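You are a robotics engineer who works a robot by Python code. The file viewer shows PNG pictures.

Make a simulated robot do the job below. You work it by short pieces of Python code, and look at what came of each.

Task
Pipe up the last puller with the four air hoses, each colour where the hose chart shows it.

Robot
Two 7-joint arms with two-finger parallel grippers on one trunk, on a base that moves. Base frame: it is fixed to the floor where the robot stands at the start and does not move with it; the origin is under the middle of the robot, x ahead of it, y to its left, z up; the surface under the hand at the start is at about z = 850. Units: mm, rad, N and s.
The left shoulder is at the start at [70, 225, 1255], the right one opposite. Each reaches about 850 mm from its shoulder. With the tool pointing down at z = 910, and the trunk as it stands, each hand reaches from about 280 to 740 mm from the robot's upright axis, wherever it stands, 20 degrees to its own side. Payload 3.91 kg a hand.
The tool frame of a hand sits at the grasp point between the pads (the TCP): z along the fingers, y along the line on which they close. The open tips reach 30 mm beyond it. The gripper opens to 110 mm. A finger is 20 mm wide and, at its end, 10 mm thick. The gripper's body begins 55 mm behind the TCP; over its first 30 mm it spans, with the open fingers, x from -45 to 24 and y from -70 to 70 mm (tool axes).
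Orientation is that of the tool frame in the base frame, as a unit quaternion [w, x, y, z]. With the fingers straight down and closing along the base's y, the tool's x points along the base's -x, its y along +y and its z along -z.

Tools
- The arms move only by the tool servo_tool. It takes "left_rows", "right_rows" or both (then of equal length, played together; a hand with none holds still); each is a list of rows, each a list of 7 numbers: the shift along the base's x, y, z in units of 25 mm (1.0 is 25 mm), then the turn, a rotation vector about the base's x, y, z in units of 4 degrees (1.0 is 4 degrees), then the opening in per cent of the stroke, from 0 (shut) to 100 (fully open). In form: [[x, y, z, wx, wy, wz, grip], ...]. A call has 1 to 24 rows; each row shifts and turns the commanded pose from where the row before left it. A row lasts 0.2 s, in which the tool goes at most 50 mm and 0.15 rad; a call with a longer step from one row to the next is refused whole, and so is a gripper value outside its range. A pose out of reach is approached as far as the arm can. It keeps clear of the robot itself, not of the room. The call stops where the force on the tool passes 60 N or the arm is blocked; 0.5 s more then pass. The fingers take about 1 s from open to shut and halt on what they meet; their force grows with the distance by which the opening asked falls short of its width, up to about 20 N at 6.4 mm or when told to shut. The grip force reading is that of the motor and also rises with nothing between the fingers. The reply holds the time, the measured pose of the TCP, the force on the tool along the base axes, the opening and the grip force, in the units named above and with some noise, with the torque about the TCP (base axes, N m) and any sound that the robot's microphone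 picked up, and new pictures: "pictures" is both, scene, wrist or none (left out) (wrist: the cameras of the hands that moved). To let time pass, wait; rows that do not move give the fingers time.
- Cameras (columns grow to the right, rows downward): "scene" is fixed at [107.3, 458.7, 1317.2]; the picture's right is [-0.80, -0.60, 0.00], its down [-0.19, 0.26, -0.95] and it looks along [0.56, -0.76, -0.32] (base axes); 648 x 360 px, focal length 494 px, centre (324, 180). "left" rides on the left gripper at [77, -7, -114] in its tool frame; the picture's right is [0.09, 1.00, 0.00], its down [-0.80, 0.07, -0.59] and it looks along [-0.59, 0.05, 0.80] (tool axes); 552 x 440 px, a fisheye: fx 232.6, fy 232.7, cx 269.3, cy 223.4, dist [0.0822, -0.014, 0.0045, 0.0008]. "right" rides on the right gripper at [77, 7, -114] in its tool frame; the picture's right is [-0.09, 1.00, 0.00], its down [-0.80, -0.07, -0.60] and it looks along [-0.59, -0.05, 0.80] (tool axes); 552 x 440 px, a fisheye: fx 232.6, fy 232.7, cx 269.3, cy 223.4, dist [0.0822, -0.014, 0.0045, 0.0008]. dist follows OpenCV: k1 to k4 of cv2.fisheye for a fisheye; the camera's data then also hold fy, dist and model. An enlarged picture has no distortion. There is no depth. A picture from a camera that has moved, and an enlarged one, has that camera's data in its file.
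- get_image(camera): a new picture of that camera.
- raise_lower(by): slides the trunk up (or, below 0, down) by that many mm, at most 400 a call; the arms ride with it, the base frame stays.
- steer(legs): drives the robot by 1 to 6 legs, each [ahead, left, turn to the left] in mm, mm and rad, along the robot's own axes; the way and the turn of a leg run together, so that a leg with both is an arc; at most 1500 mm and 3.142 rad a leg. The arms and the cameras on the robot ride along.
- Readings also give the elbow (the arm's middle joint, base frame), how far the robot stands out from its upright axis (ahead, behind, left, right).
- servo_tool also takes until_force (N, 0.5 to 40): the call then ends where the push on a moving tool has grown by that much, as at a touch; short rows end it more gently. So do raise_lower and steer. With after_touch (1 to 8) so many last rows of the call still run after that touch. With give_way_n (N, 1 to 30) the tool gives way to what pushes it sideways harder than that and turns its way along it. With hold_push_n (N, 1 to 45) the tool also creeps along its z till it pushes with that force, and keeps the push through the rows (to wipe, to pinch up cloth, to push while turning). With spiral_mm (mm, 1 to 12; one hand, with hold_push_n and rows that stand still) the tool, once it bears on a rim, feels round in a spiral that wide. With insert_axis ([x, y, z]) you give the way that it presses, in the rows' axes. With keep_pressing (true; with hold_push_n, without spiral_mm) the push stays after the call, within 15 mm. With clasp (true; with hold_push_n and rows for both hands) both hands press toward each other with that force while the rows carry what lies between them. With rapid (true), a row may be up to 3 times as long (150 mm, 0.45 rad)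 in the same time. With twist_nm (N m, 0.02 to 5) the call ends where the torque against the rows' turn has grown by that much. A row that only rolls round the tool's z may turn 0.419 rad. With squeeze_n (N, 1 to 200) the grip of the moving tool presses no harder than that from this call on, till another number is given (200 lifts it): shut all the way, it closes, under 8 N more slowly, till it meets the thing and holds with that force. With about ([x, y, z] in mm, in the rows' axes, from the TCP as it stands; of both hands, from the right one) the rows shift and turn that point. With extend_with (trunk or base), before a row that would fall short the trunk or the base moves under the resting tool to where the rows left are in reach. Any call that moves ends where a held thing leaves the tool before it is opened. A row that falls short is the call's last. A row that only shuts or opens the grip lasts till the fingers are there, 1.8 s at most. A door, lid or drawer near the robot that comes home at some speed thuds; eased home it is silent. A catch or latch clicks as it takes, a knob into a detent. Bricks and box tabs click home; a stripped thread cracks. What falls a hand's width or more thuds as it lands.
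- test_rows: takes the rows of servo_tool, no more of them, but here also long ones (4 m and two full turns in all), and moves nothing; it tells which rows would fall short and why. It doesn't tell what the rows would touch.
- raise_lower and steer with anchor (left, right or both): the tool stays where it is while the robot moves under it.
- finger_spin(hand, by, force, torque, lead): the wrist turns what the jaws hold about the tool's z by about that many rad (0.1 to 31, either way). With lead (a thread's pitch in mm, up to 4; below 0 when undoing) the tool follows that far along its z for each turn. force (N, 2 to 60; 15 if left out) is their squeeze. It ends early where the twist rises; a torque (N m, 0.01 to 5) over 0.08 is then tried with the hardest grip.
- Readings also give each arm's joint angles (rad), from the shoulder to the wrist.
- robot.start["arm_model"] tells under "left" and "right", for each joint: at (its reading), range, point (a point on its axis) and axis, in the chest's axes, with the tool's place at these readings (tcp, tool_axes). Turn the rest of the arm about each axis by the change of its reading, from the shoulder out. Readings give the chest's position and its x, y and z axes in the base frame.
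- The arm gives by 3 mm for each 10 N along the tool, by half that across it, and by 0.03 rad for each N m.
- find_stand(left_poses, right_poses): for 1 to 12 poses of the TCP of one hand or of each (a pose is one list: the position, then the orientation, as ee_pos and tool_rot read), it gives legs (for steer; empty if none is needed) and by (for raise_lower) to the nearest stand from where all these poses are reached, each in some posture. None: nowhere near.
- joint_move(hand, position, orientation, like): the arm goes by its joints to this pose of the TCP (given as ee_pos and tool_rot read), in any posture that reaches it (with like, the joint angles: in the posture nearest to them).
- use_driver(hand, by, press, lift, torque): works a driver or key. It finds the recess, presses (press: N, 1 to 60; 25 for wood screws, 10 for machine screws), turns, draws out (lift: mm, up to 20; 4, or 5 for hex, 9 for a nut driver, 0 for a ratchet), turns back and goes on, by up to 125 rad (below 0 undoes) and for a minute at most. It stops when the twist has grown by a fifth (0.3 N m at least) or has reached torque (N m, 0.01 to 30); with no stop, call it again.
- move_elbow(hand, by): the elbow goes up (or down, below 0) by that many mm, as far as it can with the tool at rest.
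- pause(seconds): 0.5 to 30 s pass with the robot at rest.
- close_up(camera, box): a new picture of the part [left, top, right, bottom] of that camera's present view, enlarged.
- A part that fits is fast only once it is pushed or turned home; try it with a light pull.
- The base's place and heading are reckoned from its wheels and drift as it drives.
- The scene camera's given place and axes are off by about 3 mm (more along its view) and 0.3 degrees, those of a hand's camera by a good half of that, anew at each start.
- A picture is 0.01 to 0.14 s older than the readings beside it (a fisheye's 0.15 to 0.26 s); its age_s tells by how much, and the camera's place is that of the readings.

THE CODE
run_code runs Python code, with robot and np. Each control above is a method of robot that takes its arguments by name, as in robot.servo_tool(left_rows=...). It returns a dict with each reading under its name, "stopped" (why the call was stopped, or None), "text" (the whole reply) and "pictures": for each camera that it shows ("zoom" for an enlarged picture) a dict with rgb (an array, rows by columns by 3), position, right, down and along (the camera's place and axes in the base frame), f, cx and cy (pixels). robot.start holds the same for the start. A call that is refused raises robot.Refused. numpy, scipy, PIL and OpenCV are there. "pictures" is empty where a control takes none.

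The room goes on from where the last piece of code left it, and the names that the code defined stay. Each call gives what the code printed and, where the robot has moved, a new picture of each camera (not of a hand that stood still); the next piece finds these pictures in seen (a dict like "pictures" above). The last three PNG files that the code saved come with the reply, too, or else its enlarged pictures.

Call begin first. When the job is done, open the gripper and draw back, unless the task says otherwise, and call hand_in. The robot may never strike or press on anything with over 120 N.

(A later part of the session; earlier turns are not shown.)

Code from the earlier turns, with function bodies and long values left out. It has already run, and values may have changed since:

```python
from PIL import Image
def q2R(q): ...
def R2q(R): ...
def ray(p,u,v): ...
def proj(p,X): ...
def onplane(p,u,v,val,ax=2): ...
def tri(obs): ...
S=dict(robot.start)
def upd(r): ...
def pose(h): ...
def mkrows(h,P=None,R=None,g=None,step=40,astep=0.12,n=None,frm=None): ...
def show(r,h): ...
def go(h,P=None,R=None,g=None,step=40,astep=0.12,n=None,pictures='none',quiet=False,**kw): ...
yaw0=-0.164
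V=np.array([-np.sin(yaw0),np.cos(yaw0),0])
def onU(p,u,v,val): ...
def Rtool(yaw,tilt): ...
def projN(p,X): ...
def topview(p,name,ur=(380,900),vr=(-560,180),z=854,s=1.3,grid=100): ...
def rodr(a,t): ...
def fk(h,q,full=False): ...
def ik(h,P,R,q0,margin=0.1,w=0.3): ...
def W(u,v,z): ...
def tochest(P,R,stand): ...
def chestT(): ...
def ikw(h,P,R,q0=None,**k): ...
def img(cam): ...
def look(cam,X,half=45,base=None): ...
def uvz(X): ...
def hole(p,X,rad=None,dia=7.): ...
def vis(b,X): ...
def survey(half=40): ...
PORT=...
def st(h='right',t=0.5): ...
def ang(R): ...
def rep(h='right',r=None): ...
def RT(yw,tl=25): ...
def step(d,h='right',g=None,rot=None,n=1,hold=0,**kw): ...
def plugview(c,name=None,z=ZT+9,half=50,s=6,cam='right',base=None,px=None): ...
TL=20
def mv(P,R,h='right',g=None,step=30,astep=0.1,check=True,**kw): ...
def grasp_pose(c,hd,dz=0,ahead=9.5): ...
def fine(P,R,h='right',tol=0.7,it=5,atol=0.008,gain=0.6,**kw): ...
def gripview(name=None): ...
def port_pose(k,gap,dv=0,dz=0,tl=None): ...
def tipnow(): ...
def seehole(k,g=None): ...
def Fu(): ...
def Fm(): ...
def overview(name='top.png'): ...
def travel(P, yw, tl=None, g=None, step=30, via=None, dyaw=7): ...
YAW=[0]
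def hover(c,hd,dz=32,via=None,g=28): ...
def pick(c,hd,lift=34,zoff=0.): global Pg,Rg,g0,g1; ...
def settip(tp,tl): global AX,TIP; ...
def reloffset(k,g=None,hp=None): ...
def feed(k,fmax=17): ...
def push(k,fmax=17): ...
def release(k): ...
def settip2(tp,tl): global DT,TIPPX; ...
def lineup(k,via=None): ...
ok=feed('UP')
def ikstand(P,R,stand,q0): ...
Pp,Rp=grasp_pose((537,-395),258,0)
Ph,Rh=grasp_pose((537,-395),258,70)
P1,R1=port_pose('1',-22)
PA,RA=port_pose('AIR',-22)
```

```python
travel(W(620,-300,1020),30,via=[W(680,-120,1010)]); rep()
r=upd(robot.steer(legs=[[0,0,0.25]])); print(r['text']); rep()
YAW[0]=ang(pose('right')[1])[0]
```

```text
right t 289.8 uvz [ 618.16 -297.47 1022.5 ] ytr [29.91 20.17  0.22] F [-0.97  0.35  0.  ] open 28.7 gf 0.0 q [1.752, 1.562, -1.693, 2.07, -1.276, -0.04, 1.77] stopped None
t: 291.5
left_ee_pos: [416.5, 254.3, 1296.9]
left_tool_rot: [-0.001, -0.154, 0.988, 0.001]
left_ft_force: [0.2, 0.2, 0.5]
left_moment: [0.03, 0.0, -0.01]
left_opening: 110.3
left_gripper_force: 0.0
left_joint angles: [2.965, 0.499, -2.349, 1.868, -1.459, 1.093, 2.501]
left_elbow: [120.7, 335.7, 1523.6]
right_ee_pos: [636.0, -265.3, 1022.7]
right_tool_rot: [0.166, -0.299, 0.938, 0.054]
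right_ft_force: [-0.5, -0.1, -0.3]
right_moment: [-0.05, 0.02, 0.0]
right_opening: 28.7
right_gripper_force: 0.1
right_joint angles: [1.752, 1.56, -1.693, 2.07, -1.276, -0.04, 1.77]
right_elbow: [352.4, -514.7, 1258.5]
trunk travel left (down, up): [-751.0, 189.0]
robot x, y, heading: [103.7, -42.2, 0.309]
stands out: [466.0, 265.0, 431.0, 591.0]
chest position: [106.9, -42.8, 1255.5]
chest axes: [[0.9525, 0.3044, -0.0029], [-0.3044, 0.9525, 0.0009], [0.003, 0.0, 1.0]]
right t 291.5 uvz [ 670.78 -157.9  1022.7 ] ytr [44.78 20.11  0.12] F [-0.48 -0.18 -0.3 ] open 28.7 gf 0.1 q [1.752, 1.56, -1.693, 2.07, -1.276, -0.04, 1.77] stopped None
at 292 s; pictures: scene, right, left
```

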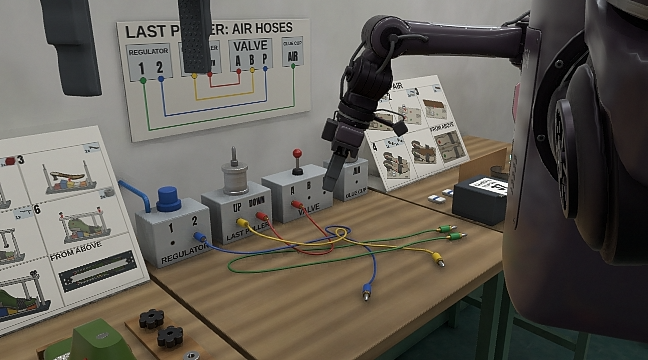

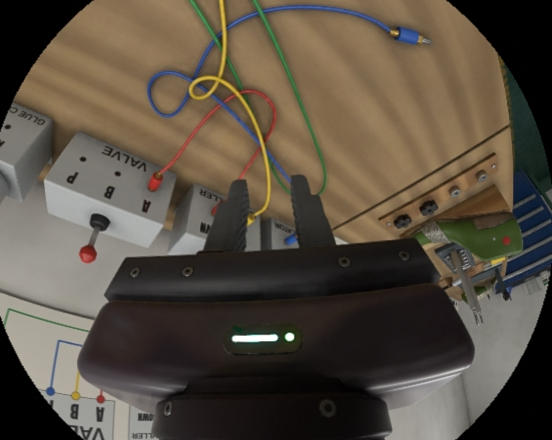

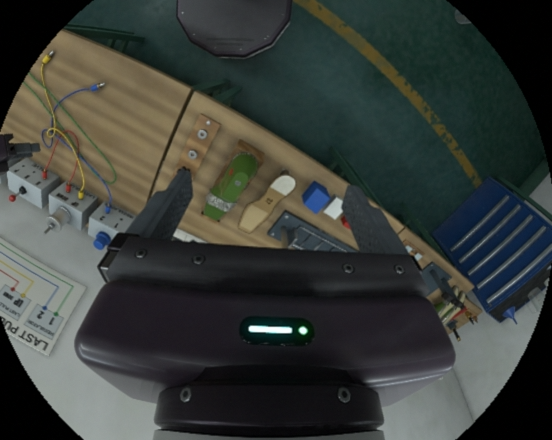

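```python
PE={k:W(853,v,892.4) for k,v in {'1':91,'B':-260.5,'P':-310.8,'AIR':-427.7}.items()}
obs={k:[] for k in PE}
def survey(half=40):
    upd(robot.pause(seconds=0.7))
    b=img('right')
    for k in PE:
        if not vis(b,PE[k]): continue
        z=look('right',PE[k],half,b); h=hole(z,PE[k],dia=8,rad=int(14*z['f']/np.linalg.norm(PE[k]-z['position'])))
        print(k,None if h is None else (np.round(h,1),uvz(onU(z,h[0],h[1],853))),end=' | ')
        if h: obs[k].append((z,h[0],h[1]))
    print()
for (u,v,z_,yw,tl) in [(760,10,1000,10,20),(750,90,950,0,22),(760,-150,1010,5,20),(770,-285,985,0,22),(770,-400,980,0,22),(680,-360,1020,5,20)]:
    travel(W(u,v,z_),yw,tl,g=100,via=[W(740,-50,1000)] if v==-150 else None); print(S['right_joint angles']); survey()
for k in obs:
    if len(obs[k])>1:
        X,e=tri(obs[k]); print(k,uvz(X),e)
```

```text
[1.681, 0.806, -1.723, 1.553, -1.318, -0.223, 2.601]
1 (array([259.2, 291.7,   8.2,   6.1]), array([853.  ,  90.42, 893.86])) | B (array([322.9, 301.3,  10.4,   6.1]), array([ 853.  , -260.98,  894.23])) | 
[1.559, 0.499, -1.74, 1.323, -1.295, -0.342, 2.857]
1 (array([274.7, 283.7,   8.2,   6.8]), array([853.  ,  90.88, 894.35])) | 
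[1.662, 1.267, -1.676, 1.752, -1.311, -0.248, 2.409]
1 (array([246.3, 294.4,   8.8,   5.9]), array([853.  ,  93.37, 892.15])) | AIR (array([324. , 294.4,   9.6,   6. ]), array([ 853.  , -427.75,  891.91])) | 
[1.587, 1.548, -1.66, 1.71, -1.185, -0.236, 2.166]
B (array([274. , 279.1,   8.2,   6.2]), array([ 853.  , -259.32,  891.17])) | P (array([288.5, 277. ,   8.1,   6.2]), array([ 853.  , -309.81,  891.23])) | 
[1.543, 1.714, -1.627, 1.539, -1.115, -0.103, 1.852]
AIR (array([303. , 282.6,   8.2,   6.3]), array([ 853.  , -424.47,  892.24])) | 
[1.571, 1.925, -1.51, 1.925, -1.293, -0.108, 1.944]
1 (array([225.8, 285.2,   9.9,   6.3]), array([853.  ,  94.15, 891.37])) | B (array([274. , 279.9,   8.3,   6.4]), array([ 853.  , -257.81,  891.87])) | P (array([281.4, 276.4,   8.2,   6.3]), array([ 853.  , -308.32,  891.91])) | AIR (array([295.7, 278.6,   8.2,   6.4]), array([ 853.  , -424.69,  892.03])) | 
1 [851.42  90.57 894.21] [1.0, 1.0, 0.59, 1.36]
B [ 850.61 -259.22  894.37] [1.51, 0.96, 0.7]
P [ 848.85 -309.11  894.86] [0.09, 0.09]
AIR [ 850.16 -424.05  894.43] [0.12, 0.14, 0.25]
at 308 s; pictures: scene, right, 524_zoom.png, 525_zoom.png, 526_zoom.png
```

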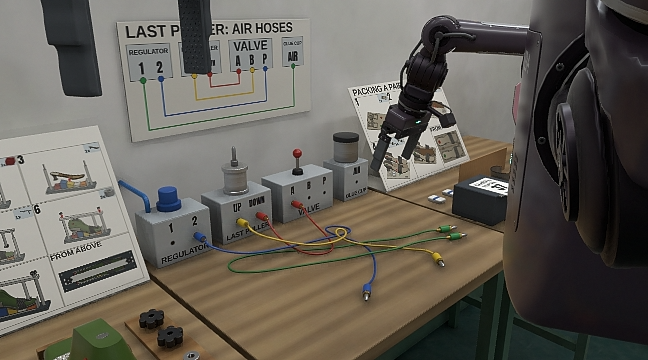

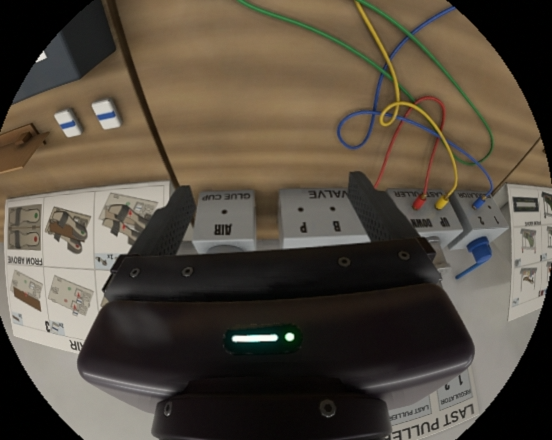

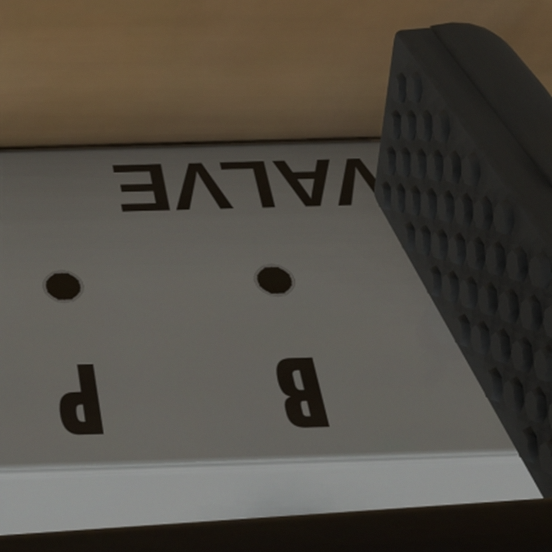

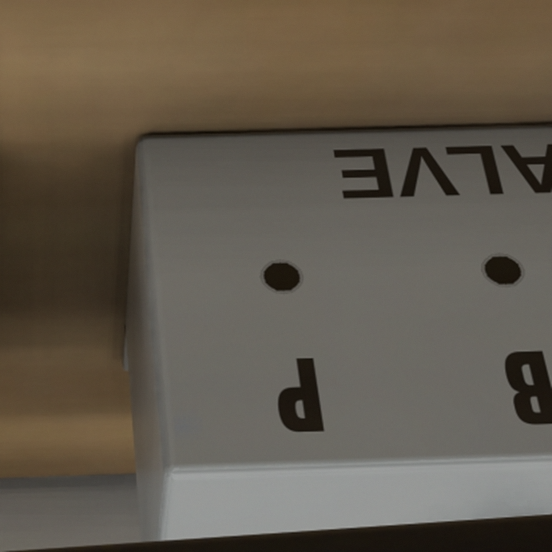

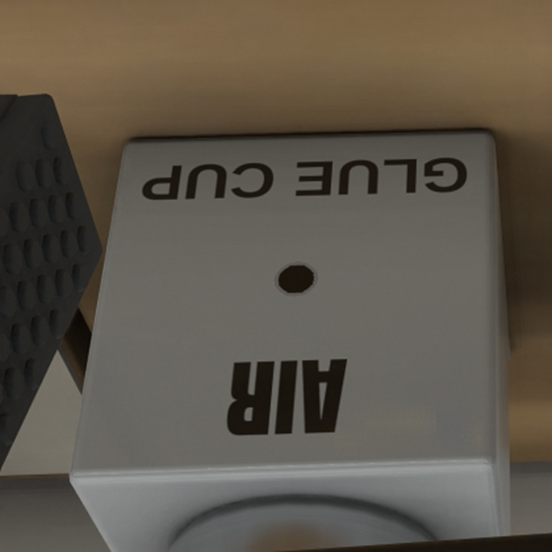

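```python
for k,v in {'1':91,'B':-259.3,'P':-309.5,'AIR':-425.5}.items(): PORT[k]=W(850,v,896)
travel(W(600,-370,1000),150,g=28); rep()
zr=hover((537,-392),255)
```

```text
right t 312.7 uvz [ 599.05 -371.28  999.2 ] ytr [150.35  20.18  -0.05] F [-0.74  0.18 -0.2 ] open 30.5 gf 0.1 q [0.066, 2.035, -0.595, 1.7, -1.208, 0.698, -0.6] stopped None
right t 317.8 uvz [ 540.57 -382.27  915.4 ] ytr [-105.19   19.71    0.21] F [ 0.31 -0.05 -0.2 ] open 30.5 gf 0.0 q [-0.274, 2.196, -0.597, 2.143, -0.843, 0.002, -1.895] stopped None
at 318 s; pictures: scene, right, r.png
```

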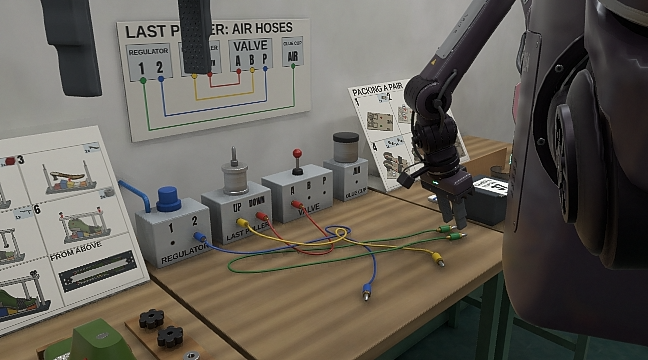

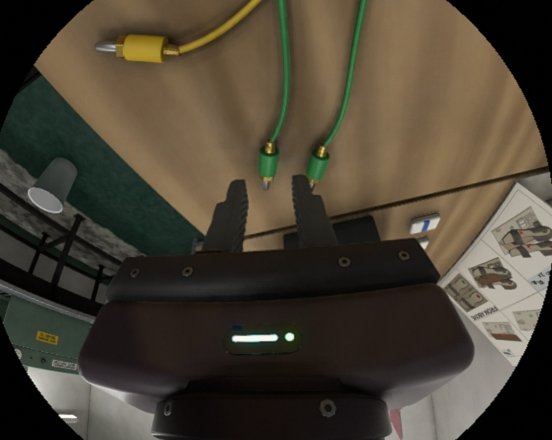

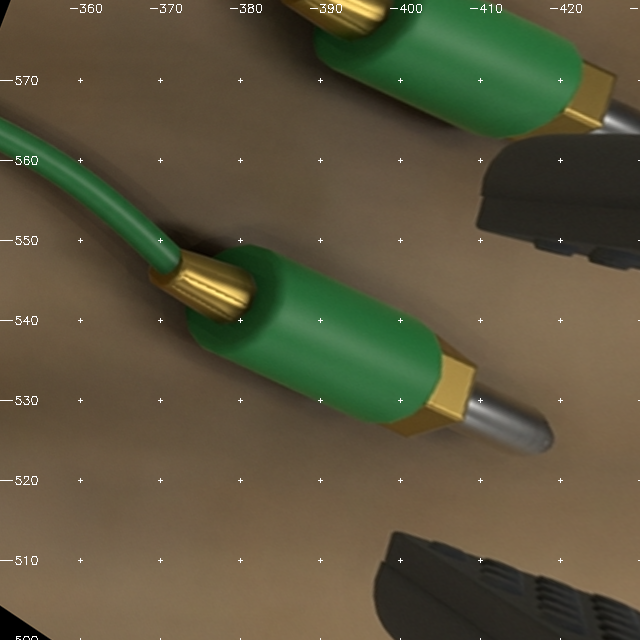

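```python
P,R=grasp_pose((538.7,-387.8),245.9,30); travel(P,245.9)
pick((538.7,-387.8),245.9,zoff=-0.3)
```

```text
right t 329.2 uvz [ 543.   -377.41  883.7 ] ytr [-114.11   19.84    0.19] F [-0.49 -0.08  0.1 ] open 30.5 gf 0.0 q [-0.414, 2.08, -0.473, 2.042, -0.895, -0.002, -1.765] stopped None
err [0.42 1.72 0.7 ]
right t 330.6 uvz [ 542.95 -377.72  883.6 ] ytr [-114.01   19.83    0.17] F [-0.26 -0.25  0.3 ] open 13.7 gf 20.4 q [-0.414, 2.08, -0.475, 2.04, -0.895, 0.0, -1.766] stopped None
right t 331.9 uvz [ 542.08 -377.36  917.4 ] ytr [-114.11   19.84    0.19] F [-0.41  0.03  0.3 ] open 13.7 gf 20.3 q [-0.291, 2.173, -0.545, 2.105, -0.901, 0.068, -1.759] stopped None
at 332 s; pictures: scene, right, gpre.png, g0.png, g1.png
```

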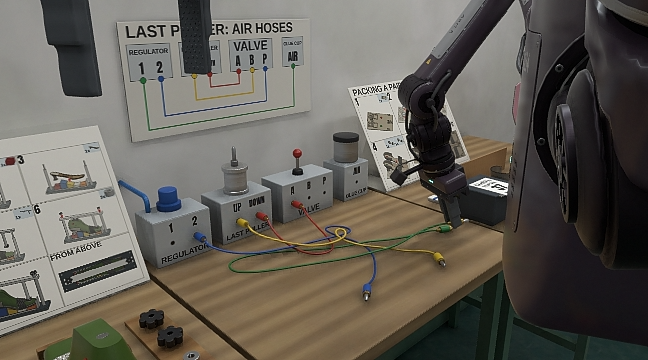

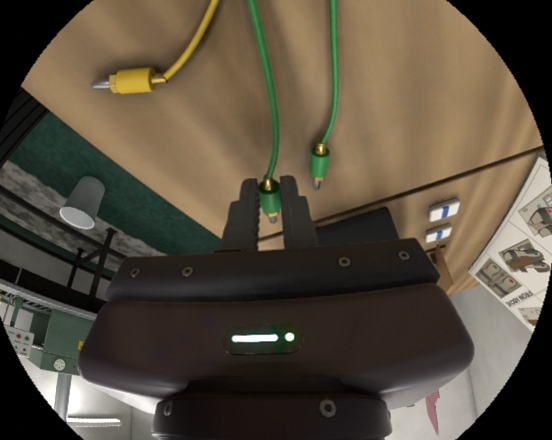

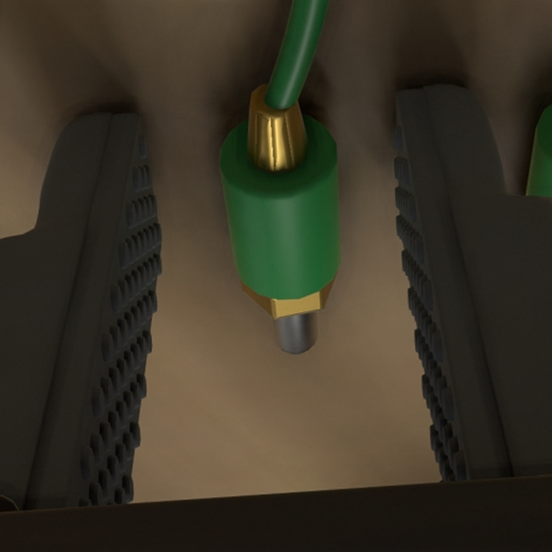

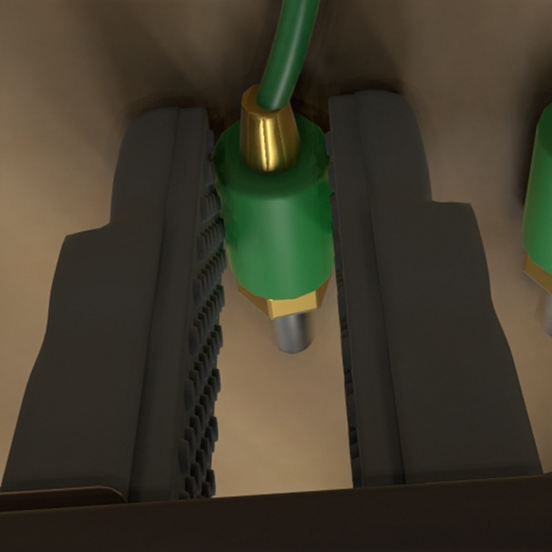

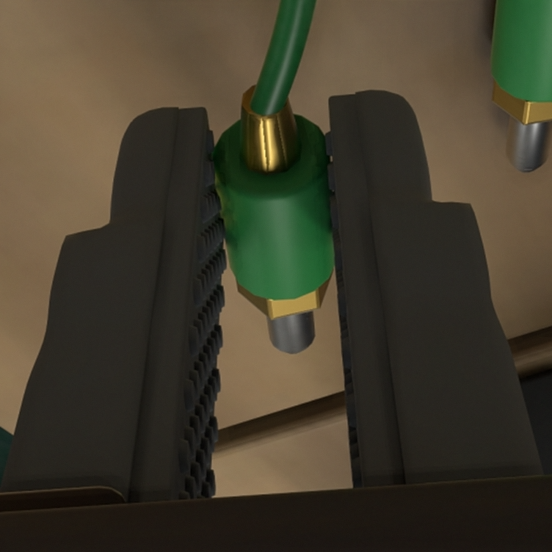

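```python
settip2((291.5,341),(266,100))
travel(W(570,-280,1020),190,via=[W(545,-350,980)],step=20); rep()
P,R=pose('right'); q0=np.array(S['right_joint angles']);o,C=chestT()
for Pt,yw in [(P,190),(W(540,-180,1020),160)]:
    q,e=ikw('right',Pt,RT(yw,TL),[1.9,1.2,-2.1,2.0,-1.2,0.4,-0.6]); print(q,e)
    for s in np.linspace(0,1,7):
        p,Rt,pts,_=fk('right',q0+(q-q0)*s,True); print('  ',uvz(o+C@p).round(),uvz(o+C@pts[3]).round(),ang(C@Rt).round())
```

```text
TIP [-32.    -0.25  38.01] AX [-0.94 -0.01  0.34] len 50.09172115877127 tilt 19.829120838326798
DT 186.21877511937552
right t 334.2 uvz [ 572.43 -281.42 1020.6 ] ytr [-170.31   20.28   -0.29] F [-0.89 -0.15  0.4 ] open 13.7 gf 19.7 q [-0.188, 2.196, -0.213, 1.998, -1.206, 0.639, -0.855] stopped None
[ 2.17  1.33 -2.47  1.79 -1.37  0.33 -0.86] 111.02966499862205
   [ 569. -282. 1023.] [ 431. -391. 1419.] [-170.   20.   -0.]
   [ 561. -318. 1006.] [ 388. -441. 1383.] [177.  18.  -6.]
   [ 549. -309.  970.] [ 372. -469. 1329.] [171.  20. -13.]
   [ 545. -271.  937.] [ 384. -474. 1278.] [170.  23. -18.]
   [ 552. -228.  919.] [ 415. -460. 1250.] [175.  24. -19.]
   [ 572. -206.  919.] [ 452. -438. 1253.] [-178.   21.  -16.]
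   [ 608. -220.  940.] [ 475. -416. 1288.] [-172.   16.   -6.]
[ 2.35  1.29 -2.47  2.07 -1.37  0.46 -0.05] 41.654386311950745
   [ 569. -282. 1023.] [ 431. -391. 1419.] [-170.   20.   -0.]
   [ 550. -300. 1009.] [ 385. -444. 1381.] [172.  19.  -6.]
   [ 533. -270.  982.] [ 370. -471. 1324.] [160.  25. -12.]
   [ 523. -212.  966.] [ 386. -474. 1273.] [156.  32. -15.]
   [ 519. -159.  966.] [ 422. -457. 1250.] [157.  34. -14.]
   [ 526. -134.  977.] [ 457. -433. 1264.] [161.  30.  -9.]
   [ 548. -146.  998.] [ 473. -413. 1309.] [160.  21.  -0.]
at 334 s; pictures: scene, right
```

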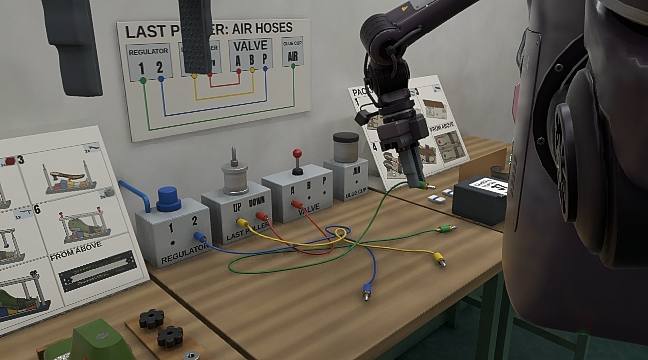

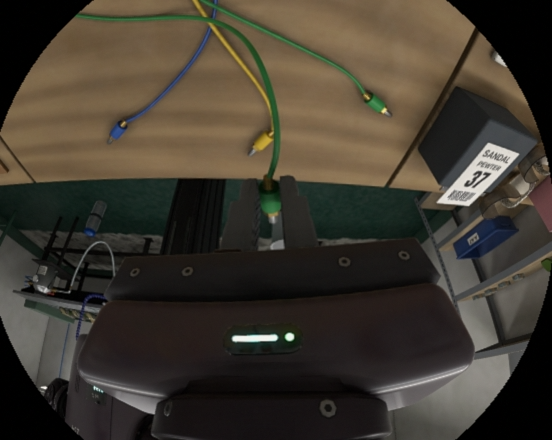

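```python
travel(W(620,-130,1040),65,step=15); rep()
P,R=pose('right'); q0=np.array(S['right_joint angles']);o,C=chestT()
for Pt,yw in [(P,65),(W(620,-60,1030),60)]:
    q,e=ikw('right',Pt,RT(yw,TL),[1.9,1.2,-1.9,2.0,-1.2,0.1,1.6]); print(q,e)
    for s in np.linspace(0,1,7):
        p,Rt,pts,_=fk('right',q0+(q-q0)*s,True); print('  ',uvz(o+C@p).round(),uvz(o+C@pts[3]).round(),ang(C@Rt).round())
```

```text
right t 339.0 uvz [ 618.29 -127.97 1040.7 ] ytr [65.   19.89  0.45] F [ 0.   0.  -0.3] open 13.7 gf 19.8 q [0.14, 1.719, -0.082, 2.22, -1.175, 0.157, 1.602] stopped None
[ 1.21  1.56 -1.08  2.19 -1.33  0.08  1.56] 0.0009483335664235665
   [ 615. -130. 1044.] [ 420. -453. 1300.] [65. 20.  0.]
   [ 616. -136. 1043.] [ 416. -457. 1291.] [64. 20.  0.]
   [ 617. -138. 1042.] [ 415. -459. 1282.] [63. 21.  1.]
   [ 618. -138. 1041.] [ 416. -459. 1273.] [63. 21.  1.]
   [ 618. -136. 1040.] [ 419. -458. 1266.] [63. 21.  1.]
   [ 618. -132. 1040.] [ 424. -455. 1260.] [64. 20.  1.]
   [ 618. -128. 1041.] [ 430. -452. 1257.] [65. 20. -0.]
[ 1.81  1.33 -1.75  2.17 -1.25 -0.01  1.85] 0.0005085417491666801
   [ 615. -130. 1044.] [ 420. -453. 1300.] [65. 20.  0.]
   [ 616. -127. 1037.] [ 418. -457. 1279.] [61. 22.  3.]
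   [ 614. -113. 1030.] [ 425. -455. 1260.] [59. 23.  5.]
   [ 612.  -94. 1026.] [ 438. -447. 1248.] [59. 24.  6.]
   [ 611.  -75. 1025.] [ 454. -435. 1246.] [59. 23.  6.]
   [ 612.  -62. 1026.] [ 471. -422. 1254.] [60. 22.  4.]
   [ 620.  -60. 1030.] [ 483. -409. 1274.] [60. 20. -0.]
at 339 s; pictures: scene, right
```

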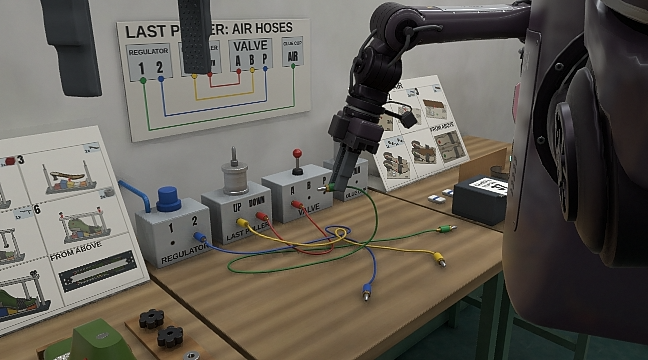

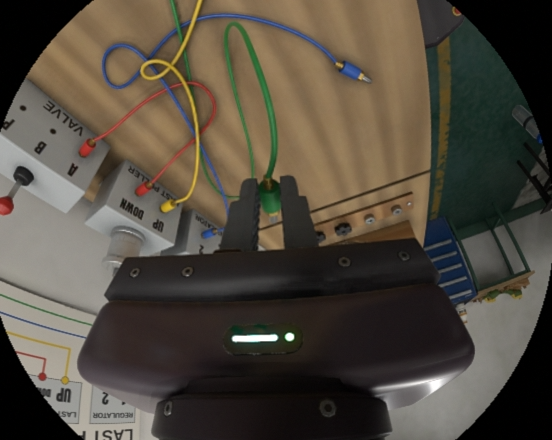

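```python
Pt=W(620,-60,1030);R=RT(60,TL)
r=upd(robot.joint_move(hand='right',position=list(Pt),orientation=R2q(R),like=list(q))); rep(); YAW[0]=60
travel(W(560,50,1010),70,step=15); rep()
a=img('scene'); Image.fromarray(a['rgb']).save('a.png')
travel(W(700,90,960),20,via=[W(610,95,980)],step=15); rep()
overview()
```

```text
right t 343.0 uvz [ 620.04  -60.18 1028.7 ] ytr [59.85 20.04 -0.15] F [-0.76  0.89 -0.2 ] open 13.7 gf 19.3 q [1.712, 1.342, -1.632, 2.19, -1.279, -0.028, 1.852] stopped None
right t 346.4 uvz [ 559.23   50.68 1010.3 ] ytr [70.03 20.03  0.03] F [ 0.79  0.13 -0.8 ] open 13.7 gf 19.7 q [1.714, 0.967, -1.691, 2.192, -1.21, -0.096, 2.037] stopped None
right t 349.7 uvz [701.31  88.79 959.9 ] ytr [20.03 20.02  0.22] F [ 0.26 -0.97 -0.2 ] open 13.7 gf 20.2 q [1.592, 0.637, -1.728, 1.592, -1.251, -0.293, 2.623] stopped None
at 350 s; pictures: scene, right, a.png, top.png
```

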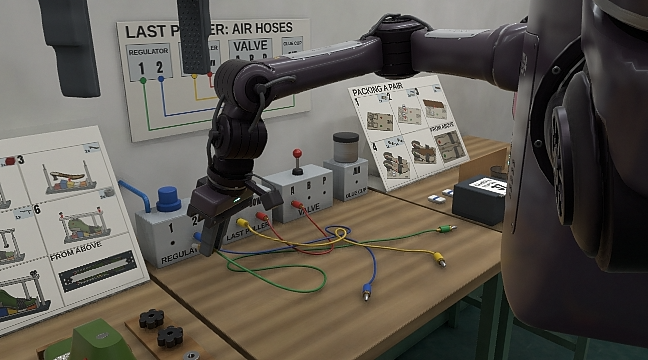

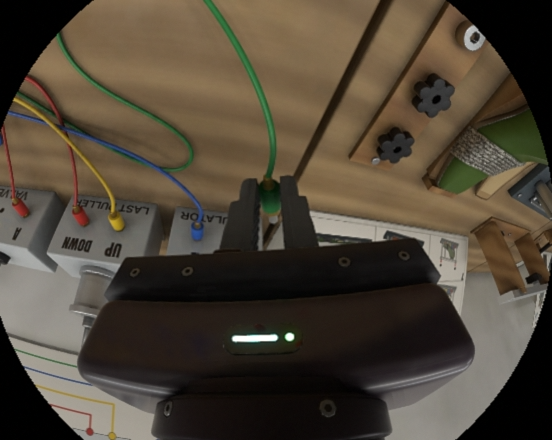

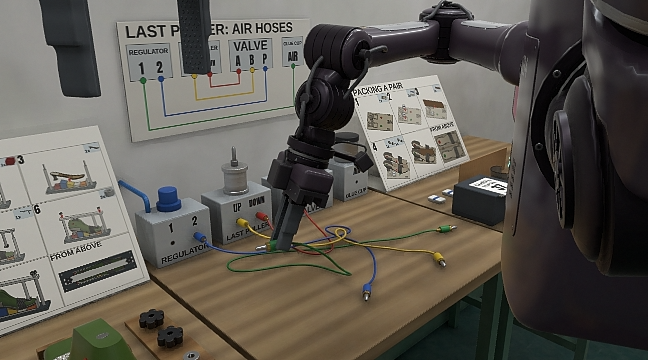

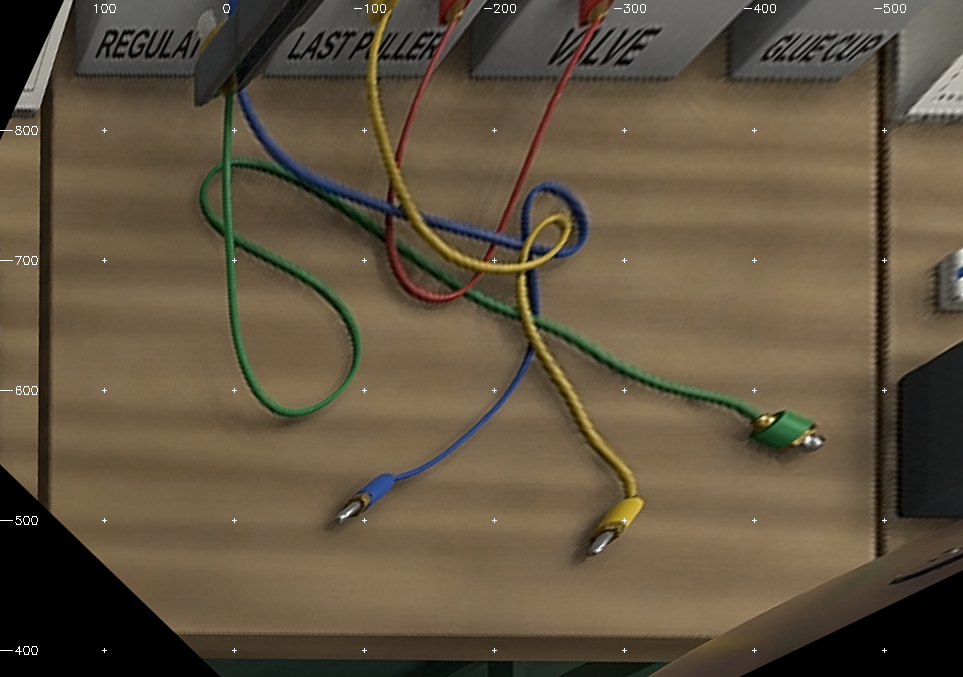

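```python
sc=img('scene')
b=onplane(sc,150,280,852); print(uvz(b))
o,d=ray(sc,97,126); t=o+d*((b-o)@V)/(d@V); print(uvz(t))
P,R=port_pose('1',-17)
for pt in [(-45,70,-55),(-45,70,-85),(-45,80,-130),(-10,20,30)]:
    X=uvz(P+R@np.array(pt)); s=(X[2]-852)/(t[2]-852); print(X,'card u there',uvz(b)[0]+s*(uvz(t)[0]-uvz(b)[0]))
off=lineup('1')
```

```text
[822.07 147.93 852.  ]
[ 973.12  147.93 1113.5 ]
[847.68 161.25 987.9 ] card u there 900.5741376455255
[ 837.5   161.25 1016.13] card u there 916.8750812115924
[ 822.24  171.25 1058.46] card u there 941.3264965606928
[843.59 111.25 896.07] card u there 847.5303925590684
right t 356.8 uvz [792.33  91.28 921.5 ] ytr [ 0.14 19.95  0.35] F [ 0.08 -0.49 -0.1 ] open 13.7 gf 20.3 q [1.522, 0.429, -1.765, 1.07, -1.197, -0.251, 2.679] stopped None
tip-port [-14.62   0.3    0.69]
hole px [298.1 384.    7.9   6.7] hole-tip [14.62  0.13 -1.51]
at 357 s; pictures: scene, right, g.png, s1.png
```

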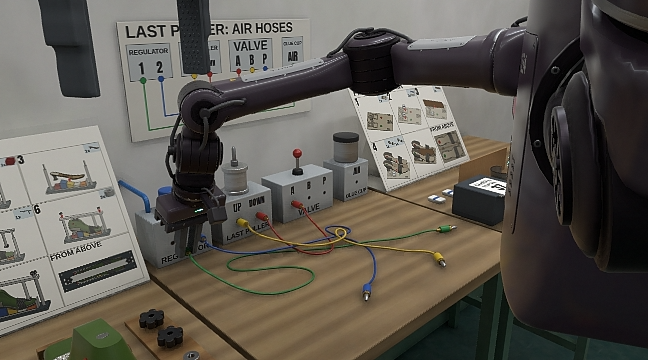

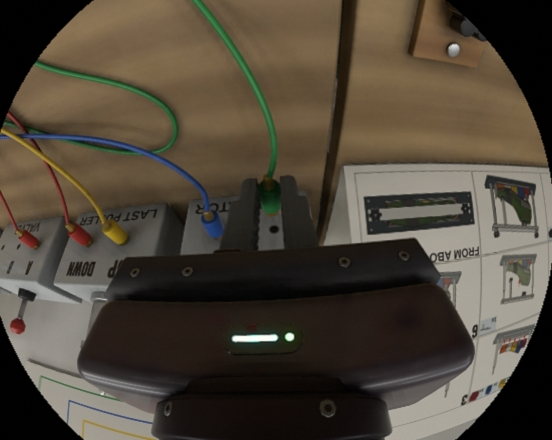

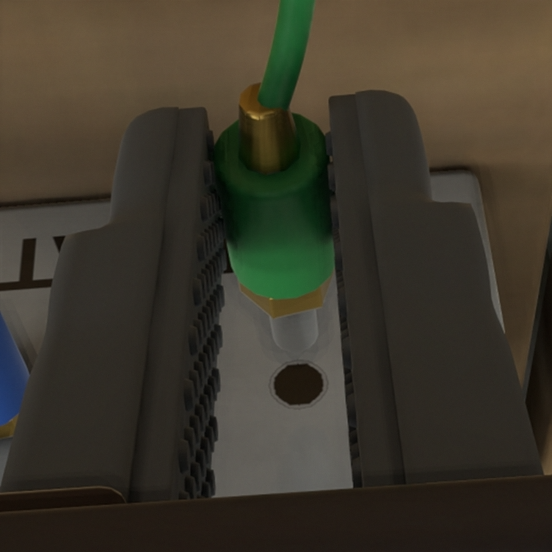

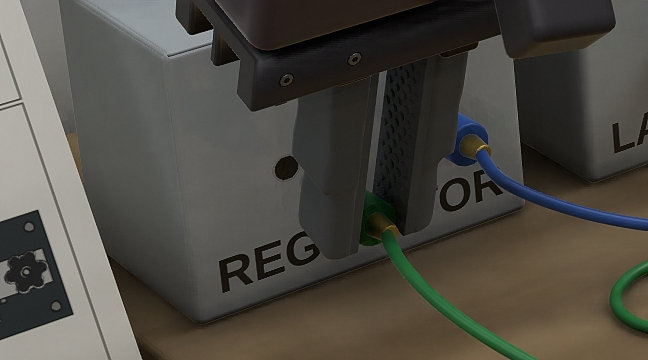

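```python
TIPPX=(293,338); reloffset('1')
ok=feed('1'); print(ok); rep()
gripview('g.png')
if ok: release('1'); overview()
```

```text
hole px [298.1 383.9   7.9   6.8] hole-tip [14.62 -0.12 -1.01]
tip [-5.26  0.13  0.67] [ 0.44  0.29 -0.33]
  tip [-4.06  0.98 -1.34] [ 0.14  0.14 -0.24] []
  tip [-1.26  1.1  -1.23] [-0.28  0.23 -0.34] []
  tip [ 1.88 -0.72  1.77] [-0.06  0.09 -0.06] []
  tip [ 2.77  0.04 -0.53] [-0.7  -0.34  0.21] []
  tip [ 3.89 -1.03 -0.71] [-2.12 -1.81  0.13] []
  tip [ 5.3  -1.07 -0.71] [-4.32 -2.26  0.08] []
  tip [ 8.67 -1.32  0.37] [-3.09 -1.21  0.23] []
  tip [ 9.33 -0.09 -0.32] [-4.01 -1.11  0.24] []
  tip [ 9.85 -1.61 -0.79] [-7.68 -2.77  0.81] []
  tip [12.61 -1.93  0.52] [-9.89 -2.38  0.65] []
  tip [13.73 -0.26  0.03] [-11.47  -3.89   2.58] []
  tip [14.67 -0.42 -0.89] [-8.69 -3.63  2.56] ['heard: snap']
  tip [16.7  -1.85 -0.96] [-12.01  -3.62   0.94] []
True
right t 375.1 uvz [824.04  89.54 920.2 ] ytr [ 0.08 19.06 -0.06] F [-11.82  -3.88   1.6 ] open 13.7 gf 20.0 q [1.506, 0.333, -1.772, 0.817, -1.178, -0.171, 2.538] stopped None
pull test [16.62 -1.45 -0.16] [ 4.52 -1.19 -0.64]
right t 381.9 uvz [823.02  90.79 920.1 ] ytr [-0.14 19.75  0.03] F [-0.2  -0.03  0.4 ] open 29.0 gf 0.0 q [1.529, 0.349, -1.808, 0.871, -1.168, -0.164, 2.585] stopped None
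right t 384.8 uvz [761.91  91.93 981.8 ] ytr [-0.15 19.64  0.02] F [-0.16 -0.23 -0.1 ] open 29.0 gf 0.1 q [1.623, 0.483, -1.709, 1.255, -1.365, -0.25, 2.81] stopped None
at 385 s; pictures: scene, right, g.png, s1.png, top.png
```

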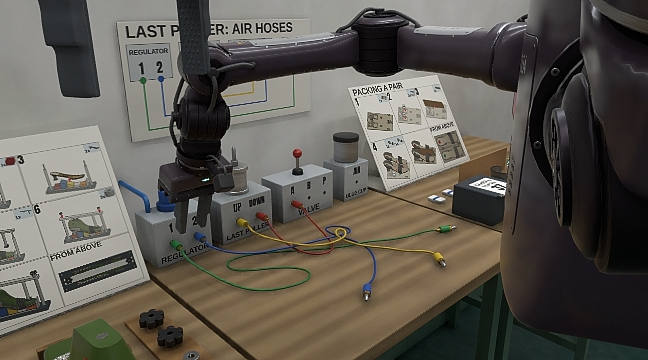

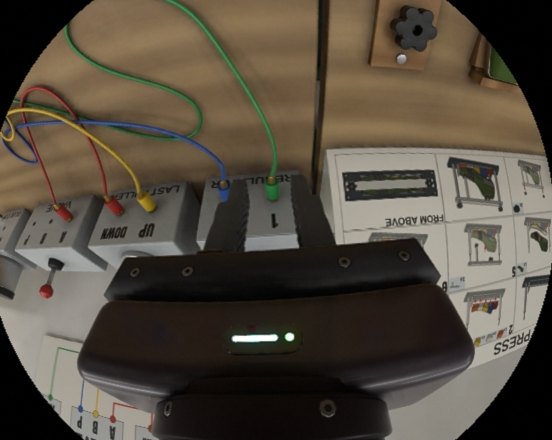

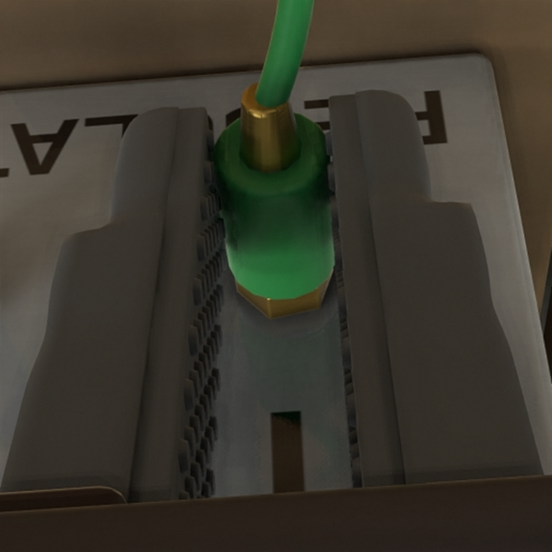

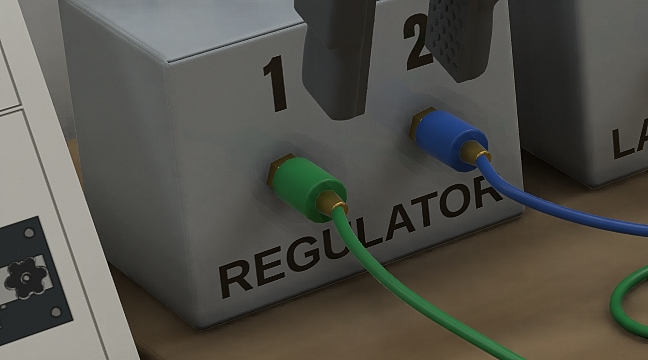

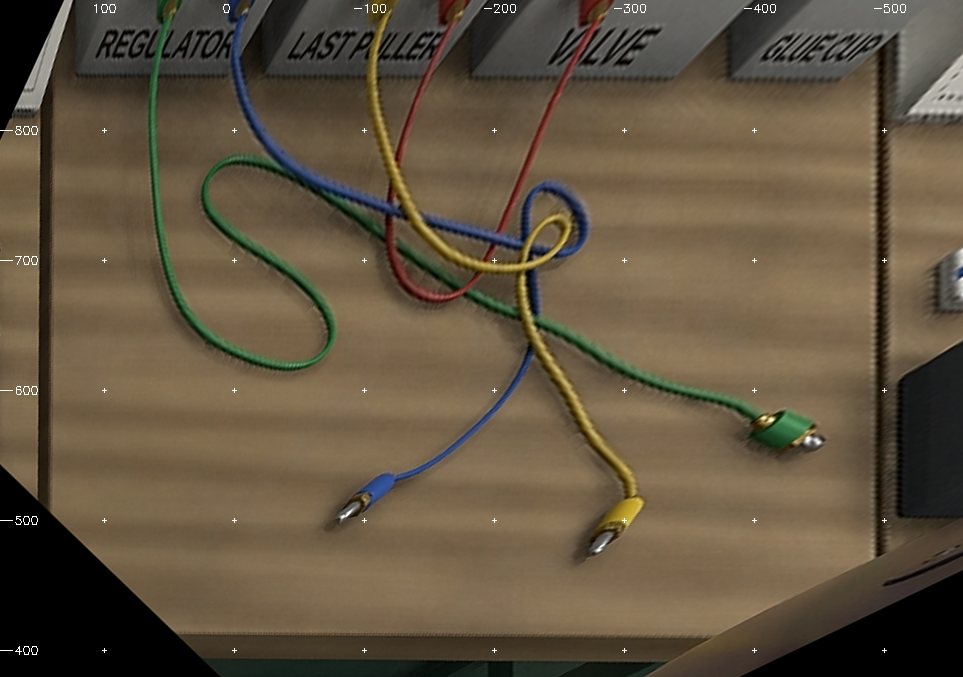

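```python
def robotP(x,y,z):
    bx,by,hd=S['robot x, y, heading']; return np.array([bx+x*np.cos(hd)-y*np.sin(hd),by+x*np.sin(hd)+y*np.cos(hd),z])
travel(W(650,-60,1060),30,via=[W(710,60,1010)]); rep()
travel(robotP(380,-300,1190),40,tl=0,g=100); rep()
p=img('right')
im=topview(p,None,ur=(-700,700),vr=(-1400,400),z=0,s=0.5,grid=200); Image.fromarray(im).save('floor.png')
im=topview(p,None,ur=(100,1000),vr=(-1400,200),z=852,s=0.6,grid=200); Image.fromarray(im).save('bench.png')
```

```text
right t 387.8 uvz [ 651.54  -60.03 1062.9 ] ytr [30.13 20.16  0.18] F [ 0.76 -0.89  0.4 ] open 29.0 gf 0.0 q [1.986, 1.206, -1.82, 2.133, -1.381, -0.073, 2.44] stopped None
right t 389.9 uvz [ 584.07 -119.04 1191.6 ] ytr [40.14 -0.25 -0.05] F [-0.58 -0.2  -0.2 ] open 110.1 gf 0.0 q [2.953, 0.888, -2.55, 2.091, -1.473, 0.733, 2.176] stopped None
at 390 s; pictures: scene, right, floor.png, bench.png
```

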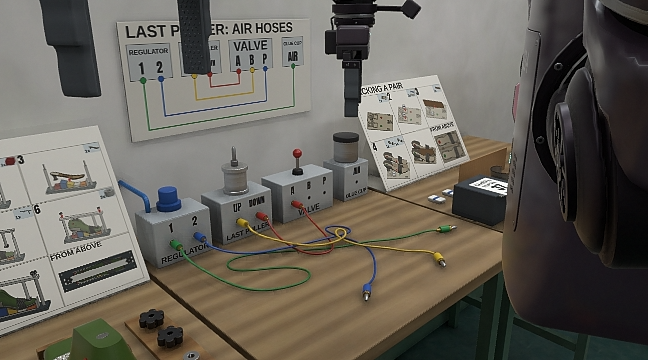

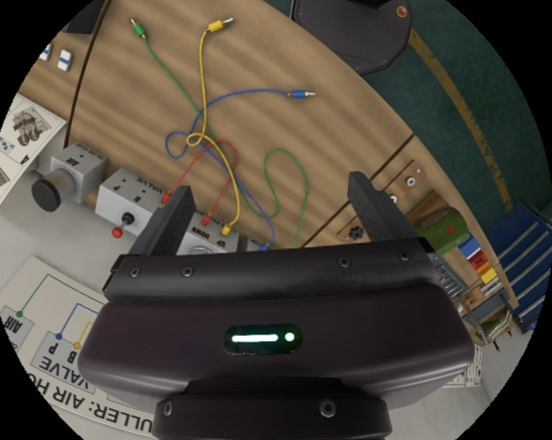

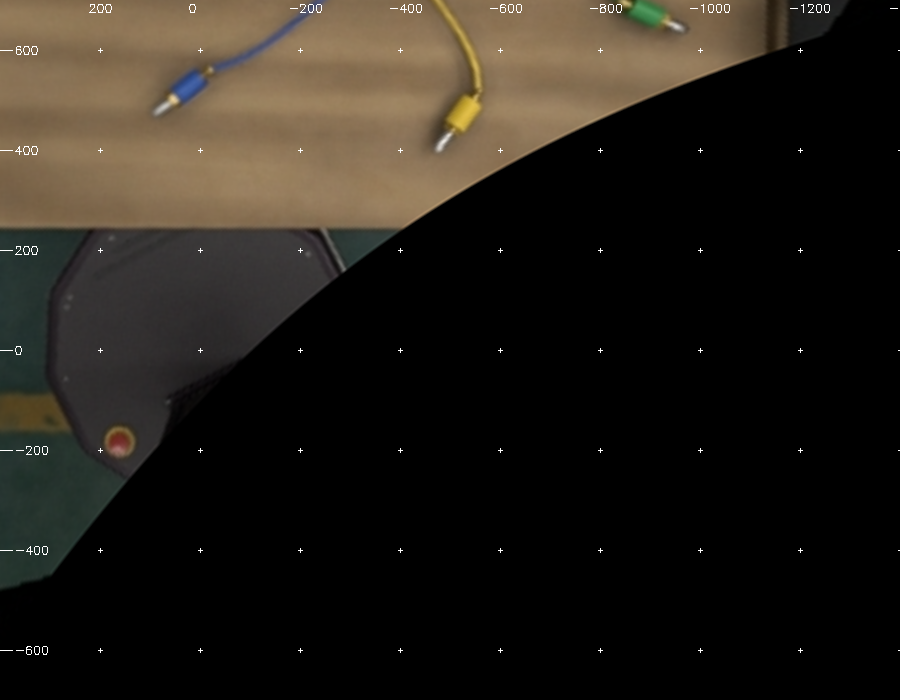

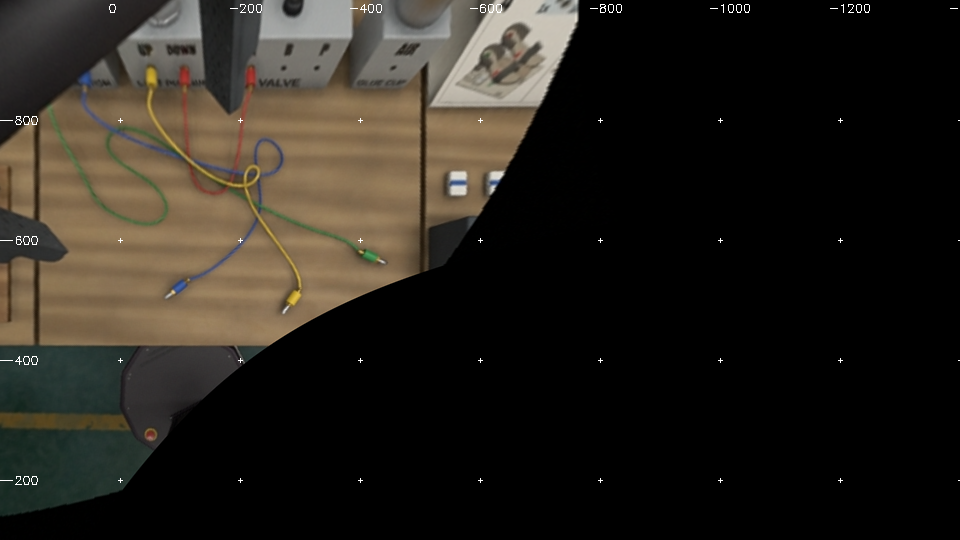

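```python
travel(robotP(380,-330,1170),225,tl=0,g=100); rep()
p=img('right')
im=topview(p,None,ur=(-700,700),vr=(-1400,400),z=0,s=0.5,grid=200); Image.fromarray(im).save('floor.png')
im=topview(robot.start['pictures']['right'],None,ur=(-200,700),vr=(-1400,400),z=0,s=0.5,grid=200); Image.fromarray(im).save('floor0.png')
im=topview(p,None,ur=(100,1000),vr=(-1400,200),z=852,s=0.6,grid=200); Image.fromarray(im).save('bench.png')
```

```text
NOT MOVED: right hand would fall short: row 4, 9, 12, 16, 19 (row 4: joint 1, 3, 5 at its end (1 is at the shoulder); short by 3.0 mm and 0.052 rad; another posture of the arm reaches the last pose; with extend_with the robot looks for a place from which the rows are in reach)
Traceback (most recent call last):
  File "code52", line 1, in <module>
    travel(robotP(380,-330,1170),225,tl=0,g=100); rep()
    ~~~~~~^^^^^^^^^^^^^^^^^^^^^^^^^^^^^^^^^^^^^^
  File "code27", line 17, in travel
    if 'every row is in reach' not in t: print('NOT MOVED:',t); raise RuntimeError('reach')
                                                                ^^^^^^^^^^^^^^^^^^^^^^^^^^^
RuntimeError: reach
at 390 s; pictures: scene
```

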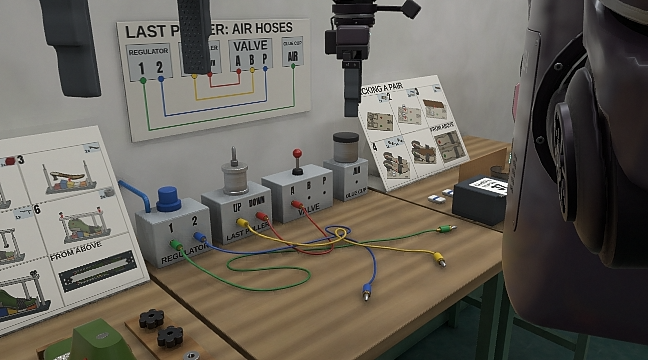

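```python
hdB=np.degrees(S['robot x, y, heading'][2]-yaw0)
Pt=robotP(350,-300,1200); R=RT(hdB+205,0)
q,e=ikw('right',Pt,R,[0.02,2.3,0.49,2.23,-1.38,0.85,-1.1],margin=0.03); print(q,e)
q0=np.array(S['right_joint angles']);o,C=chestT()
for s in np.linspace(0,1,9):
    p,Rt,pts,_=fk('right',q0+(q-q0)*s,True); print('  ',uvz(o+C@p).round(),uvz(o+C@pts[3]).round(),ang(C@Rt).round())
```

```text
[ 0.07  2.41  0.31  2.19 -1.24  0.87 -1.12] 0.0005748116064824497
   [ 579. -119. 1193.] [ 422. -370. 1446.] [40.  0. -0.]
   [ 548.  -64. 1162.] [ 470. -380. 1382.] [73.  8. 14.]
   [ 533.  -45. 1155.] [ 478. -403. 1317.] [100.  27.  16.]
   [ 538.  -61. 1156.] [ 452. -434. 1272.] [116.  40.   4.]
   [ 553. -103. 1158.] [ 404. -464. 1264.] [125.  42. -12.]
   [ 564. -153. 1167.] [ 357. -479. 1295.] [139.  32. -26.]
   [ 568. -186. 1186.] [ 328. -471. 1356.] [165.   9. -26.]
   [ 568. -180. 1204.] [ 330. -433. 1427.] [-164.   -5.  -13.]
   [ 557. -132. 1200.] [ 363. -367. 1483.] [-128.   -0.   -0.]
at 390 s; pictures: none, as the robot has not moved
```

```python
r=upd(robot.joint_move(hand='right',position=list(Pt),orientation=R2q(R),like=list(q))); rep(); YAW[0]=hdB+205
st()
p=img('right')
im=topview(p,None,ur=(-700,700),vr=(-1400,400),z=0,s=0.5,grid=200); Image.fromarray(im).save('floor.png')
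im=topview(robot.start['pictures']['right'],None,ur=(-200,700),vr=(-1400,400),z=0,s=0.5,grid=200); Image.fromarray(im).save('floor0.png')
im=topview(p,None,ur=(100,1000),vr=(-1400,200),z=852,s=0.6,grid=200); Image.fromarray(im).save('bench.png')
```

```text
right t 397.3 uvz [ 557.23 -131.99 1199.8 ] ytr [-128.15    0.17   -0.19] F [ 0.03  0.41 -0.2 ] open 110.1 gf 0.0 q [0.096, 2.421, 0.305, 2.21, -1.225, 0.885, -1.103] stopped None
at 398 s; pictures: scene, right, floor.png, floor0.png, bench.png
```

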